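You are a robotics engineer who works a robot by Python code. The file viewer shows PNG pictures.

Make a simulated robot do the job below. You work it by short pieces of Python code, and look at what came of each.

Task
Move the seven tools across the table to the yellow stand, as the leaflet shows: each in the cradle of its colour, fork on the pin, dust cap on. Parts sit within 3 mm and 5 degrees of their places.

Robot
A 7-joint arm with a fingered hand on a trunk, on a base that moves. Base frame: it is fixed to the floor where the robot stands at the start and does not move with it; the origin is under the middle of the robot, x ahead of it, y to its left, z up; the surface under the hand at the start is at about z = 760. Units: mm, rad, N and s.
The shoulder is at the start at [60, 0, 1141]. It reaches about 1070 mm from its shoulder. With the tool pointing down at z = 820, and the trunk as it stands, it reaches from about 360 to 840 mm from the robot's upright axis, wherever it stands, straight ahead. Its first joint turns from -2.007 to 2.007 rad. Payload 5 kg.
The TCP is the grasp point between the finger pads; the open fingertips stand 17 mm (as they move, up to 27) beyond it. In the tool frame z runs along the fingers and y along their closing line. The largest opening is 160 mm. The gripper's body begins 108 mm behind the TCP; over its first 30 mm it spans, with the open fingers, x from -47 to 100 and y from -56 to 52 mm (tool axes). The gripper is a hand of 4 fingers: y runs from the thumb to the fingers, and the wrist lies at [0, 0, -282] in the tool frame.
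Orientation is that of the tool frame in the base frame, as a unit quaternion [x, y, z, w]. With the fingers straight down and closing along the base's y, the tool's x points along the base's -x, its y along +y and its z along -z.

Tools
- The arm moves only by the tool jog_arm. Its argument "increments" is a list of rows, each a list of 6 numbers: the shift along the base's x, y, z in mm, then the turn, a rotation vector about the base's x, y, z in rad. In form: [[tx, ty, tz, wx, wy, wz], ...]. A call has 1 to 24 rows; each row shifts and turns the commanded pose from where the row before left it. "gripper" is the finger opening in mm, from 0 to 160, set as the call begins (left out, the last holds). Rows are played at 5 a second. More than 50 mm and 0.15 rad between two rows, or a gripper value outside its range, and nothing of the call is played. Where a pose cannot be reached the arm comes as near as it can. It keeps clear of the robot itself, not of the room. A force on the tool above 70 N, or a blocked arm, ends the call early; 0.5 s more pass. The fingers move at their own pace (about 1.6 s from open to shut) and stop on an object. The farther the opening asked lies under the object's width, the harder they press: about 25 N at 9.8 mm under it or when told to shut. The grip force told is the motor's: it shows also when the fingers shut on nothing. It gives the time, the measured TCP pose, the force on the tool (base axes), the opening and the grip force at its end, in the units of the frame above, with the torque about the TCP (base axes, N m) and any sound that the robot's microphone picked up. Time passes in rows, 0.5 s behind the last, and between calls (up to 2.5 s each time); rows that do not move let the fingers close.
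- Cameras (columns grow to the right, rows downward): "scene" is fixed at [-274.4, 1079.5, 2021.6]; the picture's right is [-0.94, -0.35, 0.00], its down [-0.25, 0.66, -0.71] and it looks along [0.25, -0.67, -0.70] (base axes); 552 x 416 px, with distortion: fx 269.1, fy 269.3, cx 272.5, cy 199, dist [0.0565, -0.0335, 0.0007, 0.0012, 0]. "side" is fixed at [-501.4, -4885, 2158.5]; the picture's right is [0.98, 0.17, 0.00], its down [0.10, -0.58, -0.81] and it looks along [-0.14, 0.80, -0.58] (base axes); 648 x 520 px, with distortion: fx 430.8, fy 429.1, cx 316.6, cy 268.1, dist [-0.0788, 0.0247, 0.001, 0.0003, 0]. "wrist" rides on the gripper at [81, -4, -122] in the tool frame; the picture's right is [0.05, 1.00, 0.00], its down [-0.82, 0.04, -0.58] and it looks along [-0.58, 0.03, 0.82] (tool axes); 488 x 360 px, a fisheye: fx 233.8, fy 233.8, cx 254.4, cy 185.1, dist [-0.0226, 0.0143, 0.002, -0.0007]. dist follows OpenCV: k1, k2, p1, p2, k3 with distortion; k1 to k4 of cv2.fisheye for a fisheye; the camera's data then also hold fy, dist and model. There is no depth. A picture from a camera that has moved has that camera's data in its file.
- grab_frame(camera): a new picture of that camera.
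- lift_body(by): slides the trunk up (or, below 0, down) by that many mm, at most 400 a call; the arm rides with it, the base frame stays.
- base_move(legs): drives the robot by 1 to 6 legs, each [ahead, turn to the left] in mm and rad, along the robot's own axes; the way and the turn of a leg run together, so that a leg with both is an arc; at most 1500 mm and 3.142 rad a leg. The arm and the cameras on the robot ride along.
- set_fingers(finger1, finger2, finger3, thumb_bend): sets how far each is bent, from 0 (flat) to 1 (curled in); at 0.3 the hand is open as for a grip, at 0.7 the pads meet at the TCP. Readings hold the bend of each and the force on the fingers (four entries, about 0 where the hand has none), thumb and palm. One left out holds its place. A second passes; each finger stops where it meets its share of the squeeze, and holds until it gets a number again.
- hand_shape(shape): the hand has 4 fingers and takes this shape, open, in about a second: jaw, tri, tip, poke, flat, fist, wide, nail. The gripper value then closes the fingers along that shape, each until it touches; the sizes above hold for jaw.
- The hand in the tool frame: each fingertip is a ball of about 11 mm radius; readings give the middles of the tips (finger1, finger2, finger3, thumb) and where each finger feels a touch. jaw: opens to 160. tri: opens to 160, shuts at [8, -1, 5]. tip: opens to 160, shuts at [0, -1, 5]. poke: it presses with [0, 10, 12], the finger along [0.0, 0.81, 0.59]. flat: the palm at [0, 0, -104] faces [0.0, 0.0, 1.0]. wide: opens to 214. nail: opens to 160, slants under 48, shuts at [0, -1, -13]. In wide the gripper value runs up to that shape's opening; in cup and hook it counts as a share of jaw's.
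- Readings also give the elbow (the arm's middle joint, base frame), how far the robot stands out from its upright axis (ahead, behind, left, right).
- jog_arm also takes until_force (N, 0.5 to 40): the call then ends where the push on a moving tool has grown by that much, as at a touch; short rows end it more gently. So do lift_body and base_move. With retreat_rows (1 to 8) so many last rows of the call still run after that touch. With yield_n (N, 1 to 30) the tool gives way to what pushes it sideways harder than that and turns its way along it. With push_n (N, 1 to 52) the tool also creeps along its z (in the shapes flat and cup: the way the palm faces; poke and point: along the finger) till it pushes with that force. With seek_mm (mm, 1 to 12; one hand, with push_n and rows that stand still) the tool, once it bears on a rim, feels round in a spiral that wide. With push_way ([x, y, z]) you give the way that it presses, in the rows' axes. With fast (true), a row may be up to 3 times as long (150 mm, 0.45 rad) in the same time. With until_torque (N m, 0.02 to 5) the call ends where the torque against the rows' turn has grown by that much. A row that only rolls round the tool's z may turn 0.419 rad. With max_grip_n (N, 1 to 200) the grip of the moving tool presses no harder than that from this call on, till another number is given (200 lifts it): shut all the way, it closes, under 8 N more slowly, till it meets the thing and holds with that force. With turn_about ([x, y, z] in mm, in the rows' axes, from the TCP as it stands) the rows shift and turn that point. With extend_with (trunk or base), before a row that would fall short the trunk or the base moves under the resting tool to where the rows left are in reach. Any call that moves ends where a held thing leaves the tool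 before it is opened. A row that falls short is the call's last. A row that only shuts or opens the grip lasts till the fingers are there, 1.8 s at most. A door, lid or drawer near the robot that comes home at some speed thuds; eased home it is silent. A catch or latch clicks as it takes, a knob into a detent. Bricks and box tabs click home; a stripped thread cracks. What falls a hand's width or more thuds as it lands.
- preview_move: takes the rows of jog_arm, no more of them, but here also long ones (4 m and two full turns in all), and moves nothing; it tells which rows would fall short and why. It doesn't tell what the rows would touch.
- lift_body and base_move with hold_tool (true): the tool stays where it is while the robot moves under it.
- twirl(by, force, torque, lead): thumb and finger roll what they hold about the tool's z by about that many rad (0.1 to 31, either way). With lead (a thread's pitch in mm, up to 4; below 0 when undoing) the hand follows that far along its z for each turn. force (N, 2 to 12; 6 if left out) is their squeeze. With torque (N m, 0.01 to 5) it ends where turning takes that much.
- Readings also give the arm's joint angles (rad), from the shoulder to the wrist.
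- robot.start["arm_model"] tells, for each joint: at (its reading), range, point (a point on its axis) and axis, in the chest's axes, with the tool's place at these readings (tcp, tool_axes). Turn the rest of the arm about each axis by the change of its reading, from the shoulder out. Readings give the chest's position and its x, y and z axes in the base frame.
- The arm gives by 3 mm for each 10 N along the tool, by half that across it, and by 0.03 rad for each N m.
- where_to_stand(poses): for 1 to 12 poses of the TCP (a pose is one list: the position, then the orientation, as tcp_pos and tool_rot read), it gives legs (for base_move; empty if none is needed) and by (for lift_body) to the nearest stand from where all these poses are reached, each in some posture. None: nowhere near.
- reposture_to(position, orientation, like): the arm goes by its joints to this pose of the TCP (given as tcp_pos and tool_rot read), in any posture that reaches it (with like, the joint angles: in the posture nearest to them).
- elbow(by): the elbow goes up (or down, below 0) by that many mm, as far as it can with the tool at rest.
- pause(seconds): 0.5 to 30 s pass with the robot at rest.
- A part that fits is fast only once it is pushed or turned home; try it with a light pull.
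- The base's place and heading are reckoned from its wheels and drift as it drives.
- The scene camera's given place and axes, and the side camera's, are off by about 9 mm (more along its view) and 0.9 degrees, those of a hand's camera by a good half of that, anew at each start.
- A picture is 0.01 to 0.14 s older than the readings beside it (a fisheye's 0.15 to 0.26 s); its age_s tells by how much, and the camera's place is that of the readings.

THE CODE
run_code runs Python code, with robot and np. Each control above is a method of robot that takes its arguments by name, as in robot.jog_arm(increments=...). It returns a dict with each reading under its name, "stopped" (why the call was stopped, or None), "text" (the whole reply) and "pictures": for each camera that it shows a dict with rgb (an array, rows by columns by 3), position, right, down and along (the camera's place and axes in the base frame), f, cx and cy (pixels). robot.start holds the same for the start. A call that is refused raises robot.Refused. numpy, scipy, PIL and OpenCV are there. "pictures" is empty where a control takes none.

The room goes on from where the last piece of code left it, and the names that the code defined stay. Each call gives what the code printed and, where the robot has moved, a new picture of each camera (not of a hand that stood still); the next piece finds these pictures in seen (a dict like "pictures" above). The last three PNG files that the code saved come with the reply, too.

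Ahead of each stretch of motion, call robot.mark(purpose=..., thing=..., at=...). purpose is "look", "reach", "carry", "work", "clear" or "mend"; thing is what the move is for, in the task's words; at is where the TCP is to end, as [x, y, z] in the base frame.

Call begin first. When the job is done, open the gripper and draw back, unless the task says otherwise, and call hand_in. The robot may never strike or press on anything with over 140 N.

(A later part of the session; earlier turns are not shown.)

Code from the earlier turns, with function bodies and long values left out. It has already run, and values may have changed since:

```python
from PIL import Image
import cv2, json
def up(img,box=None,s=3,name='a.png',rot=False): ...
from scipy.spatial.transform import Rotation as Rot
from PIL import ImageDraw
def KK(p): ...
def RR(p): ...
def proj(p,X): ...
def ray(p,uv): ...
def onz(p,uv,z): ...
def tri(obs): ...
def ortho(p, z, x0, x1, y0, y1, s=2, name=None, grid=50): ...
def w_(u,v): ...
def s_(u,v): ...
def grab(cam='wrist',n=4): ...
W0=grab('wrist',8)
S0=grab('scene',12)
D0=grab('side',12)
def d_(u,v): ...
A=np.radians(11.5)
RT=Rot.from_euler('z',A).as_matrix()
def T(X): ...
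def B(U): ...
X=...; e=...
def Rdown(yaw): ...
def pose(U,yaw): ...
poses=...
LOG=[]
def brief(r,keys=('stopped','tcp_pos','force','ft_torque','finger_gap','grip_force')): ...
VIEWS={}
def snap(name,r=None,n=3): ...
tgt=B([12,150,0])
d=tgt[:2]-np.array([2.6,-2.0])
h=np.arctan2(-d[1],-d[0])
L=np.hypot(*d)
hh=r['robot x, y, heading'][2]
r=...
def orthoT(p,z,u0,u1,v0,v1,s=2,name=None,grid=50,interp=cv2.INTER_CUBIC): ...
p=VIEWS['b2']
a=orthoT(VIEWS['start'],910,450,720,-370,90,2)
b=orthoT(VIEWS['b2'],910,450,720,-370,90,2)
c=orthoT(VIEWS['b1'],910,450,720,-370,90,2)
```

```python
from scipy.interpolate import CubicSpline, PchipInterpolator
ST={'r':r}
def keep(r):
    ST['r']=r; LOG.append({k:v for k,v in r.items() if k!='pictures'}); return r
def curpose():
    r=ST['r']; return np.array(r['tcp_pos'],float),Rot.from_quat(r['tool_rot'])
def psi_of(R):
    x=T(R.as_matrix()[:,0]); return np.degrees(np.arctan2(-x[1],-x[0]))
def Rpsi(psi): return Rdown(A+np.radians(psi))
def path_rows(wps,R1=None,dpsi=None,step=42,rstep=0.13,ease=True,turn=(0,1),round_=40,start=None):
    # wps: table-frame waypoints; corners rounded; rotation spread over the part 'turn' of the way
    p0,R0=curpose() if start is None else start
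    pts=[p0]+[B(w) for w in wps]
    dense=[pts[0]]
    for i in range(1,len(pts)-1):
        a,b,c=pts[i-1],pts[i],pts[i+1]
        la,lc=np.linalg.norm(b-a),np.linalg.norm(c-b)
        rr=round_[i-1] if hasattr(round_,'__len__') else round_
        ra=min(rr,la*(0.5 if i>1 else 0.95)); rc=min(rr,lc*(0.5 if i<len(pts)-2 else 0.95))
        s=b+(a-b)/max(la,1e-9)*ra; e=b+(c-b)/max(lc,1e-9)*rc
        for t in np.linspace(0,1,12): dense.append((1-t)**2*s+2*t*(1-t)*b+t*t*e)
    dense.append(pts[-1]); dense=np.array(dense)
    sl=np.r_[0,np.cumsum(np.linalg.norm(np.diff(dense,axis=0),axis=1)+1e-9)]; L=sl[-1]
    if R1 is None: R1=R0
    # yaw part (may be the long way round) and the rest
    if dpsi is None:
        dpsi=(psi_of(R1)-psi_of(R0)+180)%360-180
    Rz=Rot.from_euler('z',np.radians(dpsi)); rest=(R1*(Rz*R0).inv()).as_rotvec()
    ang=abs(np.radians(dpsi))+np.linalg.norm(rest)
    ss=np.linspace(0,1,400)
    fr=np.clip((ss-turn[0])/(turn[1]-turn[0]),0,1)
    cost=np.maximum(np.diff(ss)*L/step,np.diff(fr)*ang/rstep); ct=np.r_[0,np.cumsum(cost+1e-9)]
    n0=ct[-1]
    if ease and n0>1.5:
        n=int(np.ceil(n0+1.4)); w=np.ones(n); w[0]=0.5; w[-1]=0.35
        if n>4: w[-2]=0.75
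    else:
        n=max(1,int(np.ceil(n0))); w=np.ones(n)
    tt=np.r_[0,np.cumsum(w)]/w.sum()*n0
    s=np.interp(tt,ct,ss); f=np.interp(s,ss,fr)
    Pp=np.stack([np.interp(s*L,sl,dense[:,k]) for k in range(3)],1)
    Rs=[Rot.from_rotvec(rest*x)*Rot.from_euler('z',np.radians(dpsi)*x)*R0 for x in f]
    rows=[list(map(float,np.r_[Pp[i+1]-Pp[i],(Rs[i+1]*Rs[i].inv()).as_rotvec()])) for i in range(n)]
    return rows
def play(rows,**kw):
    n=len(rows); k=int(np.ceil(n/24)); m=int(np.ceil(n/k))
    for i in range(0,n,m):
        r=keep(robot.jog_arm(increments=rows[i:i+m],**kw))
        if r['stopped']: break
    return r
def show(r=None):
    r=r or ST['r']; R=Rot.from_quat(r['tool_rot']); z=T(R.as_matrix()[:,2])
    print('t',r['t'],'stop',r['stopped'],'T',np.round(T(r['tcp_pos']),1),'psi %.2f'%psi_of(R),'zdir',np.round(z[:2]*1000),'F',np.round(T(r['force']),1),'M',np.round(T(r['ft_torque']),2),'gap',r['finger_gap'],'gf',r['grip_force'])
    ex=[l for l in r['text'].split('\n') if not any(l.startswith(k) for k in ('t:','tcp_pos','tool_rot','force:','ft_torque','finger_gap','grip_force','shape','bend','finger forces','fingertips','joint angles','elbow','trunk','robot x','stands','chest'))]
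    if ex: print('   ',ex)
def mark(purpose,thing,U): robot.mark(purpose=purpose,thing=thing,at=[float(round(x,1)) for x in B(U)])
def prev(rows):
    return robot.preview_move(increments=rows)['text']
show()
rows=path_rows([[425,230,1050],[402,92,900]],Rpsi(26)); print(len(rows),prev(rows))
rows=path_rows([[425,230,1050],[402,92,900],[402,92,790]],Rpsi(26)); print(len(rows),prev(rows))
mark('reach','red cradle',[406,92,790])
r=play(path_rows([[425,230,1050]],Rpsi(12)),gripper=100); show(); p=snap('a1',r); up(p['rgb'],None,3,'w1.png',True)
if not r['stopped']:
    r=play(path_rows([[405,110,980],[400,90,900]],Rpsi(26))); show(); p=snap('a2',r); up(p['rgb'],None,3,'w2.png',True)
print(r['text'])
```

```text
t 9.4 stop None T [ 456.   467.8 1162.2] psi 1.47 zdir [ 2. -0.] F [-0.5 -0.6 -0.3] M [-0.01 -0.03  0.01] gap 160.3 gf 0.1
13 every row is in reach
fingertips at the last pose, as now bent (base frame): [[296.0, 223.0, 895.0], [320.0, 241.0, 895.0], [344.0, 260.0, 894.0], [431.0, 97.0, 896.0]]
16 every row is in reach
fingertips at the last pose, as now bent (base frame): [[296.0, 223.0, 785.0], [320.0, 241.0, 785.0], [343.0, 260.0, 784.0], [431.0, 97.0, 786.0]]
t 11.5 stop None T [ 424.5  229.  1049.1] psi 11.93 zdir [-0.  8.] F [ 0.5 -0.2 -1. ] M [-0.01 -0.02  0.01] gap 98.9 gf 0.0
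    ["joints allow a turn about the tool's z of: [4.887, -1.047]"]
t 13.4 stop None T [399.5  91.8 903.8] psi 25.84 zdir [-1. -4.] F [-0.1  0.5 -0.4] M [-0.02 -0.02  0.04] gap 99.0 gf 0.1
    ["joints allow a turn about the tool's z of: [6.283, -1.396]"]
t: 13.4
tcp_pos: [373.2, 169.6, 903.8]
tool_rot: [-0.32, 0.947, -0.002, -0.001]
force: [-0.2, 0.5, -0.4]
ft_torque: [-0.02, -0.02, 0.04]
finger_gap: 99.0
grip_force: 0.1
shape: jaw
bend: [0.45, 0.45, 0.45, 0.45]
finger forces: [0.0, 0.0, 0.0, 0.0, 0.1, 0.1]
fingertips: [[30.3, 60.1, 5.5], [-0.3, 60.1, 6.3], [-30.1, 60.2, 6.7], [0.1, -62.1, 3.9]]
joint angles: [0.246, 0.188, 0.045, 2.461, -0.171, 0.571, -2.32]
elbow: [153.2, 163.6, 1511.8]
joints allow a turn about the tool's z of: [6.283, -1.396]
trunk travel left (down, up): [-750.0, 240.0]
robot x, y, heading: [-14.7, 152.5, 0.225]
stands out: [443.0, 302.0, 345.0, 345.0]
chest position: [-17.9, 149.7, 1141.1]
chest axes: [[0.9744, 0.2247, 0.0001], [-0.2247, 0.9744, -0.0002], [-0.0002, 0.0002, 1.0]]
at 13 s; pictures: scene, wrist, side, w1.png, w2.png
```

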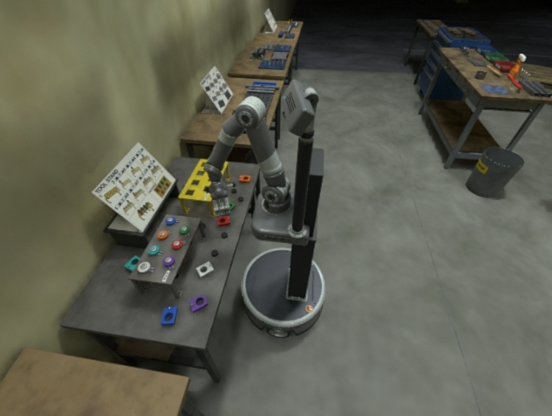

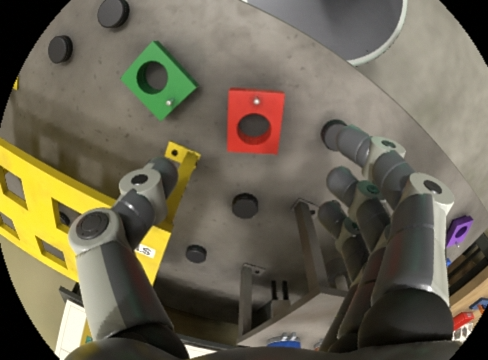

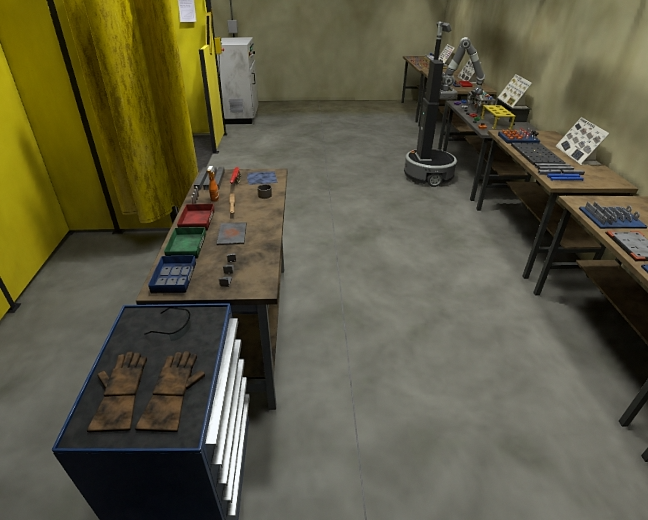

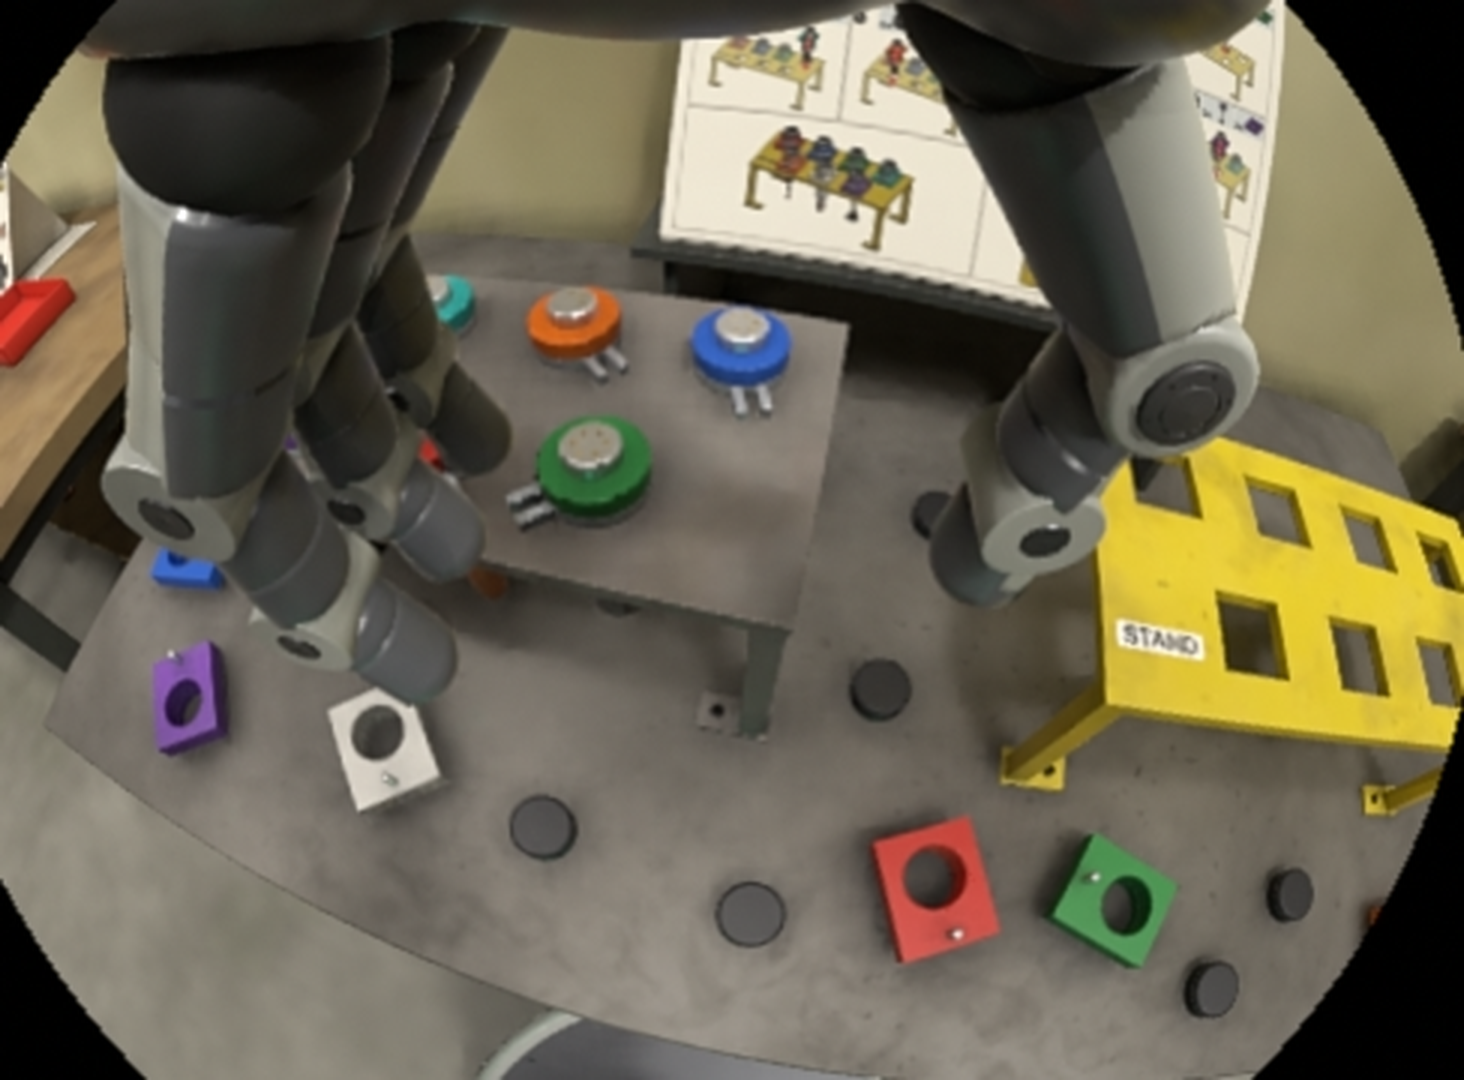

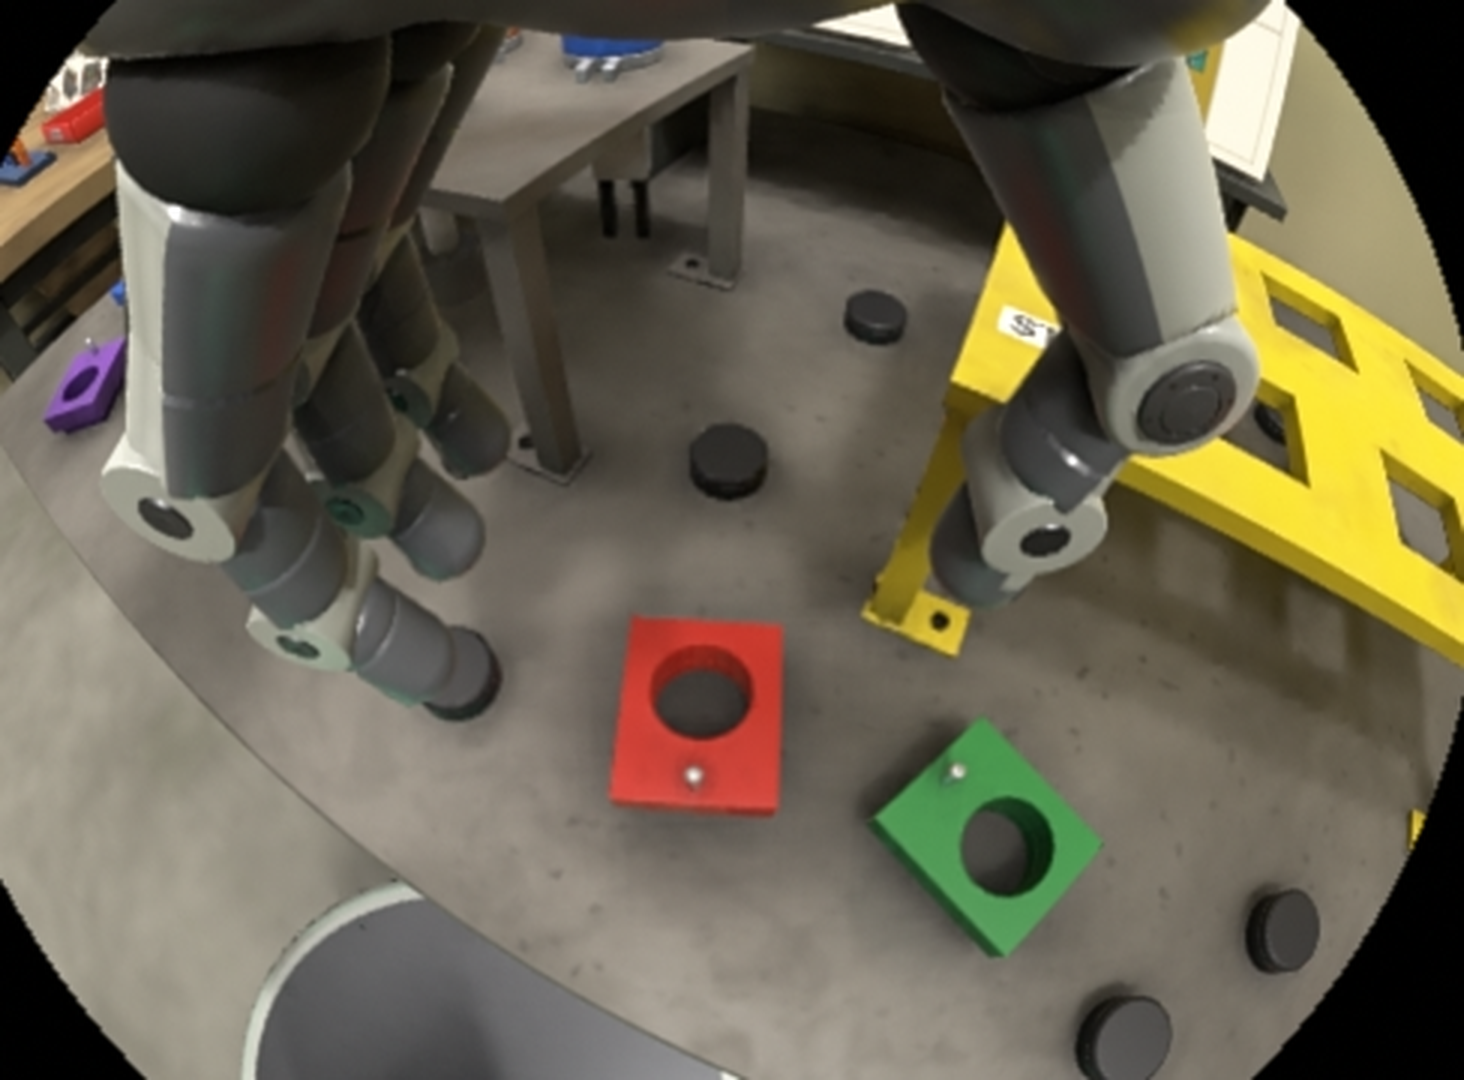

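```python
def crop(p,X,half=30,s=8,rot=True):
    c=proj(p,B(X)); x0,y0=int(c[0]-half),int(c[1]-half)
    im=Image.fromarray(p['rgb']).crop((x0,y0,x0+2*half,y0+2*half)).resize((2*half*s,2*half*s),Image.BICUBIC)
    return np.array(im.rotate(180) if rot else im)
a1,a2,b2=VIEWS['a1'],VIEWS['a2'],VIEWS['b2']
r1=np.hstack([crop(a1,[535,300,920],30,8),crop(a1,[630,255,920],30,8),crop(a1,[630,350,920],30,8)])
r2=np.hstack([crop(a2,[630,255,920],30,8),crop(a2,[630,255,810],30,8),crop(a2,[520,160,770],30,8)])
r3=np.hstack([crop(a2,[405,92,780],40,6),crop(a2,[410,-30,780],40,6),crop(a2,[375,590,780],30,8)])
Image.fromarray(np.vstack([r1,r2,r3])).save('z.png')
for k,p in VIEWS.items():
    rd=p['rd']; R=Rot.from_quat(rd['tool_rot']).as_matrix()
    print(k,(p['position']-rd['tcp_pos'])@R, np.round(RR(p)@R,4).ravel())
```

```text
start [  80.5    -4.54 -122.49] [ 0.05  1.   -0.   -0.82  0.04 -0.58 -0.58  0.03  0.82]
b1 [  80.79   -4.07 -123.03] [ 0.05  1.   -0.   -0.82  0.04 -0.58 -0.58  0.03  0.82]
b2 [  81.69   -4.66 -122.56] [ 0.05  1.   -0.   -0.82  0.04 -0.58 -0.58  0.03  0.82]
a1 [  80.95   -2.47 -121.15] [ 0.05  1.    0.   -0.81  0.04 -0.58 -0.58  0.03  0.82]
a2 [  81.89   -3.35 -121.73] [ 0.05  1.   -0.   -0.81  0.04 -0.58 -0.58  0.03  0.82]
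at 13 s; pictures: z.png
```

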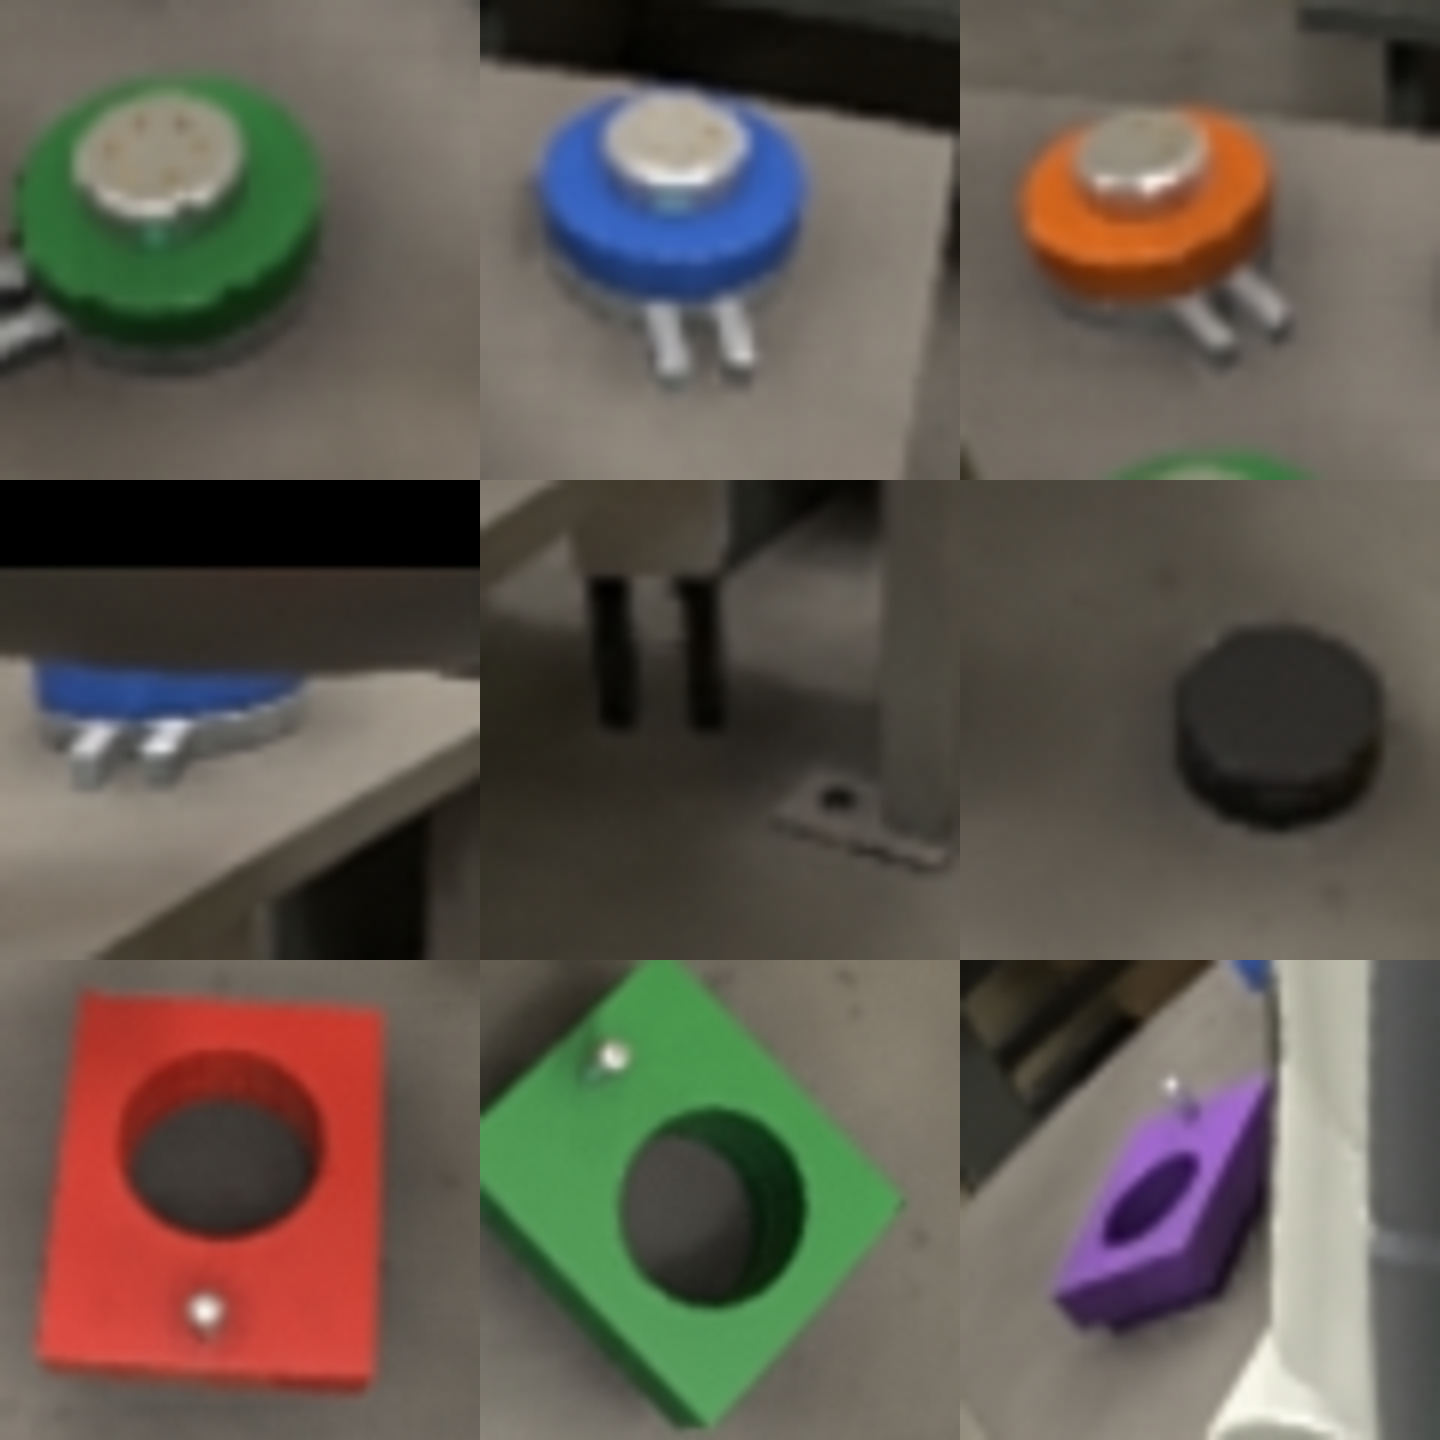

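```python
for rr in (robot.start,ST['r']):
    p=rr['pictures']['wrist']; R=Rot.from_quat(rr['tool_rot']).as_matrix()
    print((p['position']-rr['tcp_pos'])@R, np.array2string((RR(p)@R).ravel(),precision=4))
print(T(ST['r']['pictures']['wrist']['position']),T(a2['position']))
src=r'''
from scipy.ndimage import map_coordinates, gaussian_filter1d
import copy
COL={'red':(215,55,50),'green':(70,155,80),'blue':(60,105,210),'teal':(65,195,180),'orange':(245,120,45),'white':(230,225,215),'purple':(140,85,190),'yellow':(245,215,50),'black':(60,60,60),'steel':(190,185,175)}
def prims(kind,G):
    # (shape, args, ztop, zbot, hole, colourkey, use_bottom)
    if kind=='cradle':
        return [('rect',(-G['cW']/2,G['cF'],-G['cW']/2,G['cW']/2),0,-G['cT'],0,None,1),('circ',(0,0,G['cR']),0,-G['cH'],1,None,1)]
    if kind=='stand':
        L=[];h=G['sW']/2
        for cu,cv in slots(G): L.append(('rect',(cu-h,cu+h,cv-h,cv+h),0,-G['sT'],1,None,1))
        L.append(('rect',(G['s0'],G['s1'],G['s2'],G['s3']),0,-G['sT'],0,None,0))
        return L
    if kind=='tool':
        return [('circ',(0,0,G['tR']),0,-G['tT'],0,None,1),('circ',(0,0,G['kR']),G['kH'],0,0,'knob',0),
                ('prong',(G['tR']+5,G['fL'],G['fI'],G['fO']),G['fZ'],G['fZ']-G['fT'],0,'steel',0),('prong',(G['tR']+5,G['fL'],-G['fO'],-G['fI']),G['fZ'],G['fZ']-G['fT'],0,'steel',0)]
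    if kind=='cap':
        return [('circ',(0,0,G['pR']),0,-G['pH'],0,None,1)]
def slots(G):
    return [(0,-i*G['sP']) for i in range(4)]+[(-G['sQ'],-(i+0.5)*G['sP']) for i in range(3)]
def ppts(pr,side,t):
    # local xy, outward (free-space) normal
    sh,a=pr[0],pr[1]
    if sh=='circ':
        n=np.stack([np.cos(t),np.sin(t)],1); xy=np.array(a[:2])+a[2]*n
    else:
        x0,x1,y0,y1=a
        x=np.where(side==0,x1,np.where(side==1,x0,x0+t*(x1-x0))); y=np.where(side==2,y1,np.where(side==3,y0,y0+t*(y1-y0)))
        xy=np.stack([x,y],1); n=np.array([[1,0],[-1,0],[0,1],[0,-1.]])[side]
    return xy,(-n if pr[4] else n)
def psample(pr,ds):
    sh,a=pr[0],pr[1]
    if sh=='circ':
        n=max(16,int(2*np.pi*a[2]/ds)); return np.zeros(n,int),np.arange(n)*2*np.pi/n
    S=[];Tt=[]
    for s in ((0,1,2,3) if sh=='rect' else (2,3)):
        L=(a[3]-a[2]) if s<2 else (a[1]-a[0]); m=min(0.25,max(3,1.3*ds)/L); n=max(3,min(40,int(L/ds)))
        S+=[s]*n;Tt+=list(np.linspace(m,1-m,n))
    return np.array(S),np.array(Tt)
def opose(o,X):
    k=o['name']; g=lambda s:X[o.get('z',k+'.z')] if s=='z' else X.get(k+'.'+s,0.)
    R=Rot.from_rotvec([g('rx'),g('ry'),0]).as_matrix()@Rot.from_euler('z',np.radians(g('a'))).as_matrix()
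    return np.array([g('u'),g('v'),g('z')]),R
def camT(vn,X):
    # corrected camera in table frame
    p=VIEWS[vn]; q=dict(p)
    if '_R' not in p: p['_R']=RR(p)@RT; p['_p']=T(p['position'])
    R=p['_R'];c=p['_p']
    if vn+'.x' in X:
        Rv=Rot.from_rotvec([X[vn+'.rx'],X[vn+'.ry'],X[vn+'.rz']]).as_matrix(); R=R@Rv.T; c=c+np.array([X[vn+'.x'],X[vn+'.y'],X[vn+'.z']])
    c=c+np.array([X['m.x'],X['m.y'],X['m.z']])@R
    R=Rot.from_rotvec([X['m.rx'],X['m.ry'],X['m.rz']]).as_matrix().T@R
    return c,R
def pj(cam,P_,X):
    c=(P_-cam[0])@cam[1].T; d=W0['dist']
    r=np.hypot(c[:,0],c[:,1])+1e-12; th=np.arctan2(r,c[:,2]); t2=th*th
    td=th*(1+t2*(d[0]+t2*(d[1]+t2*(d[2]+t2*d[3]))))*W0['f']*(1+X['m.f'])/r
    return np.stack([c[:,0]*td+W0['cx']+X['m.cx'],c[:,1]*td+W0['cy']+X['m.cy']],1)
def cview(vn):
    # picture dict with the corrected camera (base frame)
    c,R=camT(vn,X); p=dict(VIEWS[vn]); Rb=R@RT.T
    p.update(position=B(c),right=Rb[0],down=Rb[1],along=Rb[2],f=W0['f']*(1+X['m.f']),fy=W0['f']*(1+X['m.f']),cx=W0['cx']+X['m.cx'],cy=W0['cy']+X['m.cy']); return p
def samp(img,uv):
    return np.stack([map_coordinates(img[...,k],[uv[...,1],uv[...,0]],order=1,mode='nearest') for k in range(3)],-1)
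def colok(c,key):
    m=c.mean(-1,keepdims=True); d=c-m; sat=np.linalg.norm(d,axis=-1)/(m[...,0]+8)
    if key=='black': return (m[...,0]<85)&(sat<0.3)
    if key=='white': return (m[...,0]>120)&(sat<0.25)
    if key in('steel','knob'): return (m[...,0]>95)&(sat<0.35)
    t=np.array(COL[key],float);t-=t.mean();t/=np.linalg.norm(t)
    return ((d@t)/(np.linalg.norm(d,axis=-1)+1e-6)>0.88)&(sat>0.25)
def assoc(vn,o,X,rng=3.0,maxd=600):
    p=VIEWS[vn]
    if '_f' not in p: p['_f']=p['rgb'].astype(np.float32)
    img=p['_f']; cam=camT(vn,X); c0,R=opose(o,X); out=[]
    dist=np.linalg.norm(c0-cam[0])
    if dist>maxd and o['kind']!='stand': return out
    for ip,pr in enumerate(prims(o['kind'],X)):
        if ip in o.get('skip',()): continue
        side,t=psample(pr,max(1.5,min(dist,450)/234*1.6)); xy,n=ppts(pr,side,t); N=len(t)
        L=lambda xy,z:np.c_[xy,np.full(len(xy),z)]@R.T+c0
        Pt,Pb=L(xy,pr[2]),L(xy,pr[3]); nw=np.c_[n,np.zeros(N)]@R.T; tw=np.cross(R[:,2],nw)
        ut,ub=pj(cam,Pt,X),pj(cam,Pb,X)
        tg=pj(cam,Pt+tw*0.5,X)-ut; tg/=np.linalg.norm(tg,axis=1)[:,None]; nn=np.stack([-tg[:,1],tg[:,0]],1)
        nn*=np.sign(((pj(cam,Pt+nw*0.5,X)-ut)*nn).sum(1))[:,None]
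        vis=((cam[0]-Pt)*nw).sum(1)>0; wd=np.where(vis,((ub-ut)*nn).sum(1),0)
        rel=Pt-cam[0]; dd=np.linalg.norm(rel,axis=1)
        good=(dd<maxd)&(-(rel@R[:,2])/dd>0.35)
        for lev in (0,1):
            if lev==0: m=good&((wd<0.6)|(wd>3.2)); u=ut
            else:
                if not pr[6]: continue
                m=good&(wd>3.2); u=ub
                if pr[4]:
                    # bottom rim must show through the top opening
                    cl=(cam[0]-c0)@R; f=(pr[2]-pr[3])/(cl[2]-pr[3]); q=xy+(cl[:2]-xy)*f; a=pr[1]
                    m&=(np.hypot(q[:,0]-a[0],q[:,1]-a[1])<a[2]-4) if pr[0]=='circ' else ((q[:,0]>a[0]+0.1)&(q[:,0]<a[1]-0.1)&(q[:,1]>a[2]+0.1)&(q[:,1]<a[3]-0.1))
            if pr[5]=='knob': m&=~vis|(wd<0.6)
            if o['kind']=='tool' and ip==0:
                # collar rim hidden by the knob
                cl=(cam[0]-c0)@R; q=xy+(cl[:2]-xy)*X['kH']/cl[2]; m&=np.hypot(*q.T)>X['kR']+3.5
                if lev==1: m&=np.abs(xy[:,1])+20*(xy[:,0]<0)>X['fO']+3
            m&=(u[:,0]>6)&(u[:,0]<481)&(u[:,1]>5)&(u[:,1]<335)&(np.hypot(u[:,0]-254,u[:,1]-185)<255)
            if 'mask' in p: m&=~p['mask'][np.clip(u[:,1],0,359).astype(int),np.clip(u[:,0],0,487).astype(int)]
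            idx=np.where(m)[0]
            if not len(idx): continue
            rr_=rng if pr[0]!='prong' else min(rng,2.0)
            s=np.arange(-rr_-1.5,rr_+1.51,0.25)
            uv=u[idx,None,:]+s[None,:,None]*nn[idx,None,:]
            prof=(samp(img,uv)+samp(img,uv+0.7*tg[idx,None,:])+samp(img,uv-0.7*tg[idx,None,:]))/3
            g=gaussian_filter1d(prof,2.2,axis=1,order=1,mode='nearest')*4
            gm=np.linalg.norm(g,axis=2)
            lo=np.where((lev==1),-np.minimum(rr_,wd[idx]*0.5),-rr_); hi=np.where((lev==0)&(wd[idx]>3),np.minimum(rr_,wd[idx]*0.5),rr_)
            ok=(s[None]>=np.broadcast_to(lo,idx.shape)[:,None])&(s[None]<=hi[:,None])
            pk=np.zeros_like(ok); pk[:,1:-1]=(gm[:,1:-1]>=gm[:,:-2])&(gm[:,1:-1]>gm[:,2:])
            sc=gm*ok*pk*np.exp(-0.5*(s/(rr_*0.9))**2); j=sc.argmax(1); ar=np.arange(len(idx)); j=np.clip(j,1,len(s)-2)
            a_,b_,c_=gm[ar,j-1],gm[ar,j],gm[ar,j+1]; off=s[j]+0.25*np.clip(0.5*(a_-c_)/(a_-2*b_+c_-1e-9),-1,1)
            q=u[idx]+off[:,None]*nn[idx]
            key=pr[5] or o['col']
            cin=samp(img,q-nn[idx]*(1.8 if pr[0]!='prong' else 1.2)); cout=samp(img,q+nn[idx]*2.0)
            k=(sc.max(1)>0)&(b_>5)&(colok(cin,key)|((key=='white')&(lev==1)))
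            crease=(lev==0)&(wd[idx]>3)
            if key not in('black','white','steel','knob'): k&=np.where(crease,colok(cout,key),True)
            if key in('black',): k&=np.where(crease,cout.mean(1)<cin.mean(1),cout.mean(1)>cin.mean(1))
            if key in('steel','knob') or(key=='white' and lev==0): k&=cout.mean(1)<cin.mean(1)
            if k.sum()<2: continue
            i2=idx[k]
            out.append(dict(vn=vn,o=o,ip=ip,side=side[i2],t=t[i2],lev=lev,q=q[k]-(nn[i2]*(wd[i2]*0.5*(wd[i2]<1))[:,None] if lev==0 else 0),n=nn[i2],w=np.clip(b_[k]/15,0.4,1)*np.where(crease[k],0.6,1)*(0.6 if lev else 1),bias='b.'+('col' if key not in('black','steel','knob','yellow','white') else key),cr=crease[k]))
    return out
def res1(a,X,cam=None,op=None,pr=None):
    cam=cam or camT(a['vn'],X); c0,R=op or opose(a['o'],X); pr=(pr or prims(a['o']['kind'],X))[a['ip']]
    xy,_=ppts(pr,a['side'],a['t']); Pw=xy@R[:,:2].T+R[:,2]*pr[2+a['lev']]+c0
    return ((pj(cam,Pw,X)-a['q'])*a['n']).sum(1)+X.get(a['bias'],0)*(~a['cr'])
def resall(AS,X):
    cs={};os_={};ps={};out=[]
    for a in AS:
        o=a['o']
        if a['vn'] not in cs: cs[a['vn']]=camT(a['vn'],X)
        if o['name'] not in os_: os_[o['name']]=opose(o,X)
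        if o['kind'] not in ps: ps[o['kind']]=prims(o['kind'],X)
        out.append(res1(a,X,cs[a['vn']],os_[o['name']],ps[o['kind']]))
    return out
def solve(AS,X,free,prior={},iters=4,sig=0.35):
    W=np.concatenate([a['w'] for a in AS])/sig
    dep=[]
    for k in free:
        h=k.split('.')[0]
        if h in VIEWS: dep.append([i for i,a in enumerate(AS) if a['vn']==h])
        elif h in OBJ: dep.append([i for i,a in enumerate(AS) if a['o']['name']==h])
        else: dep.append(list(range(len(AS))))
    offs=np.r_[0,np.cumsum([len(a['w']) for a in AS])]
    for it in range(iters):
        r0=resall(AS,X); r=np.concatenate(r0); J=np.zeros((len(r),len(free)))
        for j,k in enumerate(free):
            e=1e-5 if k.split('.')[-1] in('rx','ry','rz','f') else 1e-2
            X2=dict(X);X2[k]=X.get(k,0.)+e
            for i,rr in zip(dep[j],resall([AS[i] for i in dep[j]],X2)): J[offs[i]:offs[i+1],j]=(rr-r0[i])/e
        w=W/np.sqrt(1+(r/0.5)**2)
        H=(J*w[:,None]).T@(J*w[:,None]); g=(J*w[:,None]).T@(r*w)
        for j,k in enumerate(free):
            mu,sd=prior.get(k,(X.get(k,0.),0.1 if k.split('.')[-1] in('rx','ry','rz','f') else 30.))
            H[j,j]+=1/sd**2; g[j]+=(X.get(k,0.)-mu)/sd**2
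        C=np.linalg.inv(H); d=-C@g
        for j,k in enumerate(free): X[k]=X.get(k,0.)+d[j]
    r=np.concatenate(resall(AS,X))
    return dict(zip(free,np.sqrt(np.diag(C)))),r
def overlay(vn,objs,AS=(),box=None,s=3,name=None):
    p=VIEWS[vn]; cam=camT(vn,X)
    if box is None: box=(0,0,488,360)
    im=Image.fromarray(p['rgb']).crop(box).resize(((box[2]-box[0])*s,(box[3]-box[1])*s),Image.BICUBIC); D=ImageDraw.Draw(im)
    f=lambda u:((u[0]-box[0]+0.5)*s,(u[1]-box[1]+0.5)*s)
    for o in objs:
        c0,R=opose(o,X)
        for pr in prims(o['kind'],X):
            side,t=psample(pr,1.5); xy,n=ppts(pr,side,t)
            for u in pj(cam,np.c_[xy,np.full(len(xy),pr[2])]@R.T+c0,X): D.point(f(u),fill=(0,255,255))
    for a in AS:
        if a['vn']==vn:
            for u in a['q']:
                x,y=f(u); D.rectangle([x-.5,y-.5,x+.5,y+.5],fill=(255,0,255) if a['lev'] else (255,255,255))
    im=im.rotate(180)
    if name: im.save(name)
    return im
'''
open('fit.py','w').write(src); exec(src)
X=dict(cW=58,cF=43,cT=14,cH=24,cR=18,sW=47.5,sT=8,sP=94.5,sQ=95,s0=-147,s1=53,s2=-338,s3=54,tR=28,tT=10,kR=14,kH=10,fL=48,fI=3.5,fO=9.5,fZ=-11,fT=5,pR=18,pH=14)
for k in('x','y','z','rx','ry','rz','f','cx','cy'): X['m.'+k]=0.
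OBJ={}
def addobj(name,kind,col,u,v,z,a=0.,zk=None):
    o=dict(name=name,kind=kind,col=col); OBJ[name]=o
    X[name+'.u']=float(u);X[name+'.v']=float(v);X[name+'.a']=float(a)
    if zk: o['z']=zk; X.setdefault(zk,float(z))
    else: X[name+'.z']=float(z)
    return o
def wv(u,v): return w_(u,v)
for nm,obs in {'redhole':[('b2',(1167,876)),('a1',(934,876)),('a2',(702,690))],'greenhole':[('b2',(1273,862)),('a1',(1126,904)),('a2',(1007,846))],
 'stfl':[('b2',(1284,746)),('a1',(1106,703)),('a2',(951,378))],'cap':[('b2',(1062,943)),('a1',(750,915))],'cap2':[('a1',(881,686)),('a2',(729,453))],
 'tgreen':[('b2',(997,664)),('a1',(591,444))],'torange':[('b2',(904,516)),('a1',(572,302))],'rackfr':[('b2',(1133,757)),('a1',(790,625)),('a2',(503,203))],'foot':[('a1',(1048,770)),('a2',(940,621))],'foot2':[('a1',(717,710)),('b2',(997,803))]}.items():
    Xx,e=tri([(VIEWS[v],wv(*q)) for v,q in obs]); print(nm,T(Xx),e)
```

```text
[  80.5    -4.54 -122.49] [ 0.0505  0.9987 -0.0022 -0.8154  0.04   -0.5775 -0.5767  0.0309  0.8164]
Traceback (most recent call last):
  File "code10", line 3, in <module>
    p=rr['pictures']['wrist']; R=Rot.from_quat(rr['tool_rot']).as_matrix()
      ~~~~~~~~~~~~~~^^^^^^^^^
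KeyError: 'wrist'
at 13 s; pictures: none, as the robot has not moved
```

```python
print(ST['r']['pictures'].keys())
src=r'''
from scipy.ndimage import map_coordinates, gaussian_filter1d
import copy
COL={'red':(215,55,50),'green':(70,155,80),'blue':(60,105,210),'teal':(65,195,180),'orange':(245,120,45),'white':(230,225,215),'purple':(140,85,190),'yellow':(245,215,50),'black':(60,60,60),'steel':(190,185,175)}
def prims(kind,G):
    # (shape, args, ztop, zbot, hole, colourkey, use_bottom)
    if kind=='cradle':
        return [('rect',(-G['cW']/2,G['cF'],-G['cW']/2,G['cW']/2),0,-G['cT'],0,None,1),('circ',(0,0,G['cR']),0,-G['cH'],1,None,1)]
    if kind=='stand':
        L=[];h=G['sW']/2
        for cu,cv in slots(G): L.append(('rect',(cu-h,cu+h,cv-h,cv+h),0,-G['sT'],1,None,1))
        L.append(('rect',(G['s0'],G['s1'],G['s2'],G['s3']),0,-G['sT'],0,None,0))
        return L
    if kind=='tool':
        return [('circ',(0,0,G['tR']),0,-G['tT'],0,None,1),('circ',(0,0,G['kR']),G['kH'],0,0,'knob',0),
                ('prong',(G['tR']+5,G['fL'],G['fI'],G['fO']),G['fZ'],G['fZ']-G['fT'],0,'steel',0),('prong',(G['tR']+5,G['fL'],-G['fO'],-G['fI']),G['fZ'],G['fZ']-G['fT'],0,'steel',0)]
    if kind=='cap':
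        return [('circ',(0,0,G['pR']),0,-G['pH'],0,None,1)]
def slots(G):
    return [(0,-i*G['sP']) for i in range(4)]+[(-G['sQ'],-(i+0.5)*G['sP']) for i in range(3)]
def ppts(pr,side,t):
    sh,a=pr[0],pr[1]
    if sh=='circ':
        n=np.stack([np.cos(t),np.sin(t)],1); xy=np.array(a[:2])+a[2]*n
    else:
        x0,x1,y0,y1=a
        x=np.where(side==0,x1,np.where(side==1,x0,x0+t*(x1-x0))); y=np.where(side==2,y1,np.where(side==3,y0,y0+t*(y1-y0)))
        xy=np.stack([x,y],1); n=np.array([[1,0],[-1,0],[0,1],[0,-1.]])[side]
    return xy,(-n if pr[4] else n)
def psample(pr,ds):
    sh,a=pr[0],pr[1]
    if sh=='circ':
        n=max(16,int(2*np.pi*a[2]/ds)); return np.zeros(n,int),np.arange(n)*2*np.pi/n
    S=[];Tt=[]
    for s in ((0,1,2,3) if sh=='rect' else (2,3)):
        L=(a[3]-a[2]) if s<2 else (a[1]-a[0]); m=min(0.25,max(3,1.3*ds)/L); n=max(3,min(40,int(L/ds)))
        S+=[s]*n;Tt+=list(np.linspace(m,1-m,n))
    return np.array(S),np.array(Tt)
def opose(o,X):
    k=o['name']; g=lambda s:X[o.get('z',k+'.z')] if s=='z' else X.get(k+'.'+s,0.)
    R=Rot.from_rotvec([g('rx'),g('ry'),0]).as_matrix()@Rot.from_euler('z',np.radians(g('a'))).as_matrix()
    return np.array([g('u'),g('v'),g('z')]),R
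def camT(vn,X):
    p=VIEWS[vn]
    if '_R' not in p: p['_R']=RR(p)@RT; p['_p']=T(p['position'])
    R=p['_R'];c=p['_p']
    if vn+'.x' in X:
        Rv=Rot.from_rotvec([X[vn+'.rx'],X[vn+'.ry'],X[vn+'.rz']]).as_matrix(); R=R@Rv.T; c=c+np.array([X[vn+'.x'],X[vn+'.y'],X[vn+'.z']])
    c=c+np.array([X['m.x'],X['m.y'],X['m.z']])@R
    R=Rot.from_rotvec([X['m.rx'],X['m.ry'],X['m.rz']]).as_matrix().T@R
    return c,R
def pj(cam,P_,X):
    c=(P_-cam[0])@cam[1].T; d=W0['dist']
    r=np.hypot(c[:,0],c[:,1])+1e-12; th=np.arctan2(r,c[:,2]); t2=th*th
    td=th*(1+t2*(d[0]+t2*(d[1]+t2*(d[2]+t2*d[3]))))*W0['f']*(1+X['m.f'])/r
    return np.stack([c[:,0]*td+W0['cx']+X['m.cx'],c[:,1]*td+W0['cy']+X['m.cy']],1)
def cview(vn):
    c,R=camT(vn,X); p=dict(VIEWS[vn]); Rb=R@RT.T
    p.update(position=B(c),right=Rb[0],down=Rb[1],along=Rb[2],f=W0['f']*(1+X['m.f']),fy=W0['f']*(1+X['m.f']),cx=W0['cx']+X['m.cx'],cy=W0['cy']+X['m.cy']); return p
def samp(img,uv):
    return np.stack([map_coordinates(img[...,k],[uv[...,1],uv[...,0]],order=1,mode='nearest') for k in range(3)],-1)
def colok(c,key):
    m=c.mean(-1,keepdims=True); d=c-m; sat=np.linalg.norm(d,axis=-1)/(m[...,0]+8)
    if key=='black': return (m[...,0]<85)&(sat<0.3)
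    if key=='white': return (m[...,0]>120)&(sat<0.25)
    if key in('steel','knob'): return (m[...,0]>95)&(sat<0.35)
    t=np.array(COL[key],float);t-=t.mean();t/=np.linalg.norm(t)
    return ((d@t)/(np.linalg.norm(d,axis=-1)+1e-6)>0.88)&(sat>0.25)
def assoc(vn,o,X,rng=3.0,maxd=600):
    p=VIEWS[vn]
    if '_f' not in p: p['_f']=p['rgb'].astype(np.float32)
    img=p['_f']; cam=camT(vn,X); c0,R=opose(o,X); out=[]
    dist=np.linalg.norm(c0-cam[0])
    if dist>maxd and o['kind']!='stand': return out
    for ip,pr in enumerate(prims(o['kind'],X)):
        if ip in o.get('skip',()): continue
        side,t=psample(pr,max(1.5,min(dist,450)/234*1.6)); xy,n=ppts(pr,side,t); N=len(t)
        L=lambda xy,z:np.c_[xy,np.full(len(xy),z)]@R.T+c0
        Pt,Pb=L(xy,pr[2]),L(xy,pr[3]); nw=np.c_[n,np.zeros(N)]@R.T; tw=np.cross(R[:,2],nw)
        ut,ub=pj(cam,Pt,X),pj(cam,Pb,X)
        tg=pj(cam,Pt+tw*0.5,X)-ut; tg/=np.linalg.norm(tg,axis=1)[:,None]; nn=np.stack([-tg[:,1],tg[:,0]],1)
        nn*=np.sign(((pj(cam,Pt+nw*0.5,X)-ut)*nn).sum(1))[:,None]
        vis=((cam[0]-Pt)*nw).sum(1)>0; wd=np.where(vis,((ub-ut)*nn).sum(1),0)
        rel=Pt-cam[0]; dd=np.linalg.norm(rel,axis=1)
        good=(dd<maxd)&(-(rel@R[:,2])/dd>0.35)
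        for lev in (0,1):
            if lev==0: m=good&((wd<0.6)|(wd>3.2)); u=ut
            else:
                if not pr[6]: continue
                m=good&(wd>3.2); u=ub
                if pr[4]:
                    cl=(cam[0]-c0)@R; f=(pr[2]-pr[3])/(cl[2]-pr[3]); q=xy+(cl[:2]-xy)*f; a=pr[1]
                    m&=(np.hypot(q[:,0]-a[0],q[:,1]-a[1])<a[2]-4) if pr[0]=='circ' else ((q[:,0]>a[0]+0.1)&(q[:,0]<a[1]-0.1)&(q[:,1]>a[2]+0.1)&(q[:,1]<a[3]-0.1))
            if pr[5]=='knob': m&=~vis|(wd<0.6)
            if o['kind']=='tool' and ip==0:
                cl=(cam[0]-c0)@R; q=xy+(cl[:2]-xy)*X['kH']/cl[2]; m&=np.hypot(*q.T)>X['kR']+3.5
                if lev==1: m&=np.abs(xy[:,1])+20*(xy[:,0]<0)>X['fO']+3
            m&=(u[:,0]>6)&(u[:,0]<481)&(u[:,1]>5)&(u[:,1]<335)&(np.hypot(u[:,0]-254,u[:,1]-185)<255)
            if 'mask' in p: m&=~p['mask'][np.clip(u[:,1],0,359).astype(int),np.clip(u[:,0],0,487).astype(int)]
            idx=np.where(m)[0]
            if not len(idx): continue
            rr_=rng if pr[0]!='prong' else min(rng,2.0)
            s=np.arange(-rr_-1.5,rr_+1.51,0.25)
            uv=u[idx,None,:]+s[None,:,None]*nn[idx,None,:]
            prof=(samp(img,uv)+samp(img,uv+0.7*tg[idx,None,:])+samp(img,uv-0.7*tg[idx,None,:]))/3
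            g=gaussian_filter1d(prof,2.2,axis=1,order=1,mode='nearest')*4
            gm=np.linalg.norm(g,axis=2)
            lo=np.where((lev==1),-np.minimum(rr_,wd[idx]*0.5),-rr_); hi=np.where((lev==0)&(wd[idx]>3),np.minimum(rr_,wd[idx]*0.5),rr_)
            ok=(s[None]>=np.broadcast_to(lo,idx.shape)[:,None])&(s[None]<=hi[:,None])
            pk=np.zeros_like(ok); pk[:,1:-1]=(gm[:,1:-1]>=gm[:,:-2])&(gm[:,1:-1]>gm[:,2:])
            sc=gm*ok*pk*np.exp(-0.5*(s/(rr_*0.9))**2); j=sc.argmax(1); ar=np.arange(len(idx)); j=np.clip(j,1,len(s)-2)
            a_,b_,c_=gm[ar,j-1],gm[ar,j],gm[ar,j+1]; off=s[j]+0.25*np.clip(0.5*(a_-c_)/(a_-2*b_+c_-1e-9),-1,1)
            q=u[idx]+off[:,None]*nn[idx]
            key=pr[5] or o['col']
            cin=samp(img,q-nn[idx]*(1.8 if pr[0]!='prong' else 1.2)); cout=samp(img,q+nn[idx]*2.0)
            k=(sc.max(1)>0)&(b_>5)&(colok(cin,key)|((key=='white')&(lev==1)))
            crease=(lev==0)&(wd[idx]>3)
            if key not in('black','white','steel','knob'): k&=np.where(crease,colok(cout,key),True)
            if key in('black',): k&=np.where(crease,cout.mean(1)<cin.mean(1),cout.mean(1)>cin.mean(1))
            if key in('steel','knob') or(key=='white' and lev==0): k&=cout.mean(1)<cin.mean(1)
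            if k.sum()<2: continue
            i2=idx[k]
            out.append(dict(vn=vn,o=o,ip=ip,side=side[i2],t=t[i2],lev=lev,q=q[k]-(nn[i2]*(wd[i2]*0.5*(wd[i2]<1))[:,None] if lev==0 else 0),n=nn[i2],w=np.clip(b_[k]/15,0.4,1)*np.where(crease[k],0.6,1)*(0.6 if lev else 1),bias='bias_'+('col' if key not in('black','steel','knob','yellow','white') else key),cr=crease[k]))
    return out
def res1(a,X,cam=None,op=None,pr=None):
    cam=cam or camT(a['vn'],X); c0,R=op or opose(a['o'],X); pr=(pr or prims(a['o']['kind'],X))[a['ip']]
    xy,_=ppts(pr,a['side'],a['t']); Pw=xy@R[:,:2].T+R[:,2]*pr[2+a['lev']]+c0
    return ((pj(cam,Pw,X)-a['q'])*a['n']).sum(1)+X.get(a['bias'],0)*(~a['cr'])
def resall(AS,X):
    cs={};os_={};ps={};out=[]
    for a in AS:
        o=a['o']
        if a['vn'] not in cs: cs[a['vn']]=camT(a['vn'],X)
        if o['name'] not in os_: os_[o['name']]=opose(o,X)
        if o['kind'] not in ps: ps[o['kind']]=prims(o['kind'],X)
        out.append(res1(a,X,cs[a['vn']],os_[o['name']],ps[o['kind']]))
    return out
def solve(AS,X,free,prior={},iters=4,sig=0.35):
    W=np.concatenate([a['w'] for a in AS])/sig
    dep=[]
    for k in free:
        h=k.split('.')[0]
        if h in VIEWS: dep.append([i for i,a in enumerate(AS) if a['vn']==h])
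        elif h in OBJ: dep.append([i for i,a in enumerate(AS) if a['o']['name']==h])
        else: dep.append(list(range(len(AS))))
    offs=np.r_[0,np.cumsum([len(a['w']) for a in AS])]
    for it in range(iters):
        r0=resall(AS,X); r=np.concatenate(r0); J=np.zeros((len(r),len(free)))
        for j,k in enumerate(free):
            e=1e-5 if k.split('.')[-1] in('rx','ry','rz','f') else 1e-2
            X2=dict(X);X2[k]=X.get(k,0.)+e
            for i,rr in zip(dep[j],resall([AS[i] for i in dep[j]],X2)): J[offs[i]:offs[i+1],j]=(rr-r0[i])/e
        w=W/np.sqrt(1+(r/0.5)**2)
        H=(J*w[:,None]).T@(J*w[:,None]); g=(J*w[:,None]).T@(r*w)
        for j,k in enumerate(free):
            mu,sd=prior.get(k,(X.get(k,0.),0.1 if k.split('.')[-1] in('rx','ry','rz','f') else 30.))
            H[j,j]+=1/sd**2; g[j]+=(X.get(k,0.)-mu)/sd**2
        C=np.linalg.inv(H); d=-C@g
        for j,k in enumerate(free): X[k]=X.get(k,0.)+d[j]
    r=np.concatenate(resall(AS,X))
    return dict(zip(free,np.sqrt(np.diag(C)))),r
def overlay(vn,objs,AS=(),box=None,s=3,name=None):
    p=VIEWS[vn]; cam=camT(vn,X)
    if box is None: box=(0,0,488,360)
    im=Image.fromarray(p['rgb']).crop(box).resize(((box[2]-box[0])*s,(box[3]-box[1])*s),Image.BICUBIC); D=ImageDraw.Draw(im)
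    f=lambda u:((u[0]-box[0]+0.5)*s,(u[1]-box[1]+0.5)*s)
    for o in objs:
        c0,R=opose(o,X)
        for pr in prims(o['kind'],X):
            side,t=psample(pr,1.5); xy,n=ppts(pr,side,t)
            for u in pj(cam,np.c_[xy,np.full(len(xy),pr[2])]@R.T+c0,X): D.point(f(u),fill=(0,255,255))
    for a in AS:
        if a['vn']==vn:
            for u in a['q']:
                x,y=f(u); D.rectangle([x-.5,y-.5,x+.5,y+.5],fill=(255,0,255) if a['lev'] else (255,255,255))
    im=im.rotate(180)
    if name: im.save(name)
    return im
'''
open('fit.py','w').write(src); exec(src)
X=dict(cW=58,cF=43,cT=14,cH=24,cR=18,sW=47.5,sT=8,sP=94.5,sQ=95,s0=-147,s1=53,s2=-338,s3=54,tR=28,tT=10,kR=14,kH=10,fL=48,fI=3.5,fO=9.5,fZ=-11,fT=5,pR=18,pH=14)
for k in('x','y','z','rx','ry','rz','f','cx','cy'): X['m.'+k]=0.
OBJ={}
def addobj(name,kind,col,u,v,z,a=0.,zk=None):
    o=dict(name=name,kind=kind,col=col); OBJ[name]=o
    X[name+'.u']=float(u);X[name+'.v']=float(v);X[name+'.a']=float(a)
    if zk: o['z']=zk; X.setdefault(zk,float(z))
    else: X[name+'.z']=float(z)
    return o
for nm,obs in {'redhole':[('b2',(1167,876)),('a1',(934,876)),('a2',(702,690))],'greenhole':[('b2',(1273,862)),('a1',(1126,904)),('a2',(1007,846))],
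 'stfl':[('b2',(1284,746)),('a1',(1106,703)),('a2',(951,378))],'cap':[('b2',(1062,943)),('a1',(750,915))],'cap2':[('a1',(881,686)),('a2',(729,453))],
 'tgreen':[('b2',(997,664)),('a1',(591,444))],'torange':[('b2',(904,516)),('a1',(572,302))],'rackfr':[('b2',(1133,757)),('a1',(790,625)),('a2',(503,203))],'foot':[('a1',(1048,770)),('a2',(940,621))],'foot2':[('a1',(717,710)),('b2',(997,803))]}.items():
    Xx,e=tri([(VIEWS[v],w_(*q)) for v,q in obs]); print(nm,T(Xx),e)
```

```text
dict_keys([])
redhole [412.06  96.9  788.84] [array([ 0.4, -0.7]), array([-0.3, -0.2]), array([-1. ,  1.5])]
greenhole [406.99 -29.34 787.27] [array([ 0.3, -0.3]), array([-0. , -0.6]), array([-1.1,  1.4])]
stfl [478.66  57.69 905.44] [array([ 1.1, -1. ]), array([-0.9,  0.1]), array([-1.6,  2.1])]
cap [373.16 190.89 775.98] [array([-0.,  0.]), array([ 0., -0.])]
cap2 [525.5  144.83 775.  ] [array([ 0.3, -0.3]), array([-0.4,  0.3])]
tgreen [529.12 307.71 946.3 ] [array([ 0.2, -0.6]), array([-0.4,  0.7])]
torange [625.62 355.77 946.61] [array([ 0.5, -1. ]), array([-0.7,  1.1])]
rackfr [478.34 208.04 918.32] [array([ 0.7, -1. ]), array([-0.3, -0.4]), array([-1.5,  1.9])]
foot [493.15  24.58 766.7 ] [array([ 0.3, -0.3]), array([-0.4,  0.3])]
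foot2 [489.87 239.14 770.4 ] [array([-0.1,  0.3]), array([ 0.1, -0.2])]
at 13 s; pictures: none, as the robot has not moved
```

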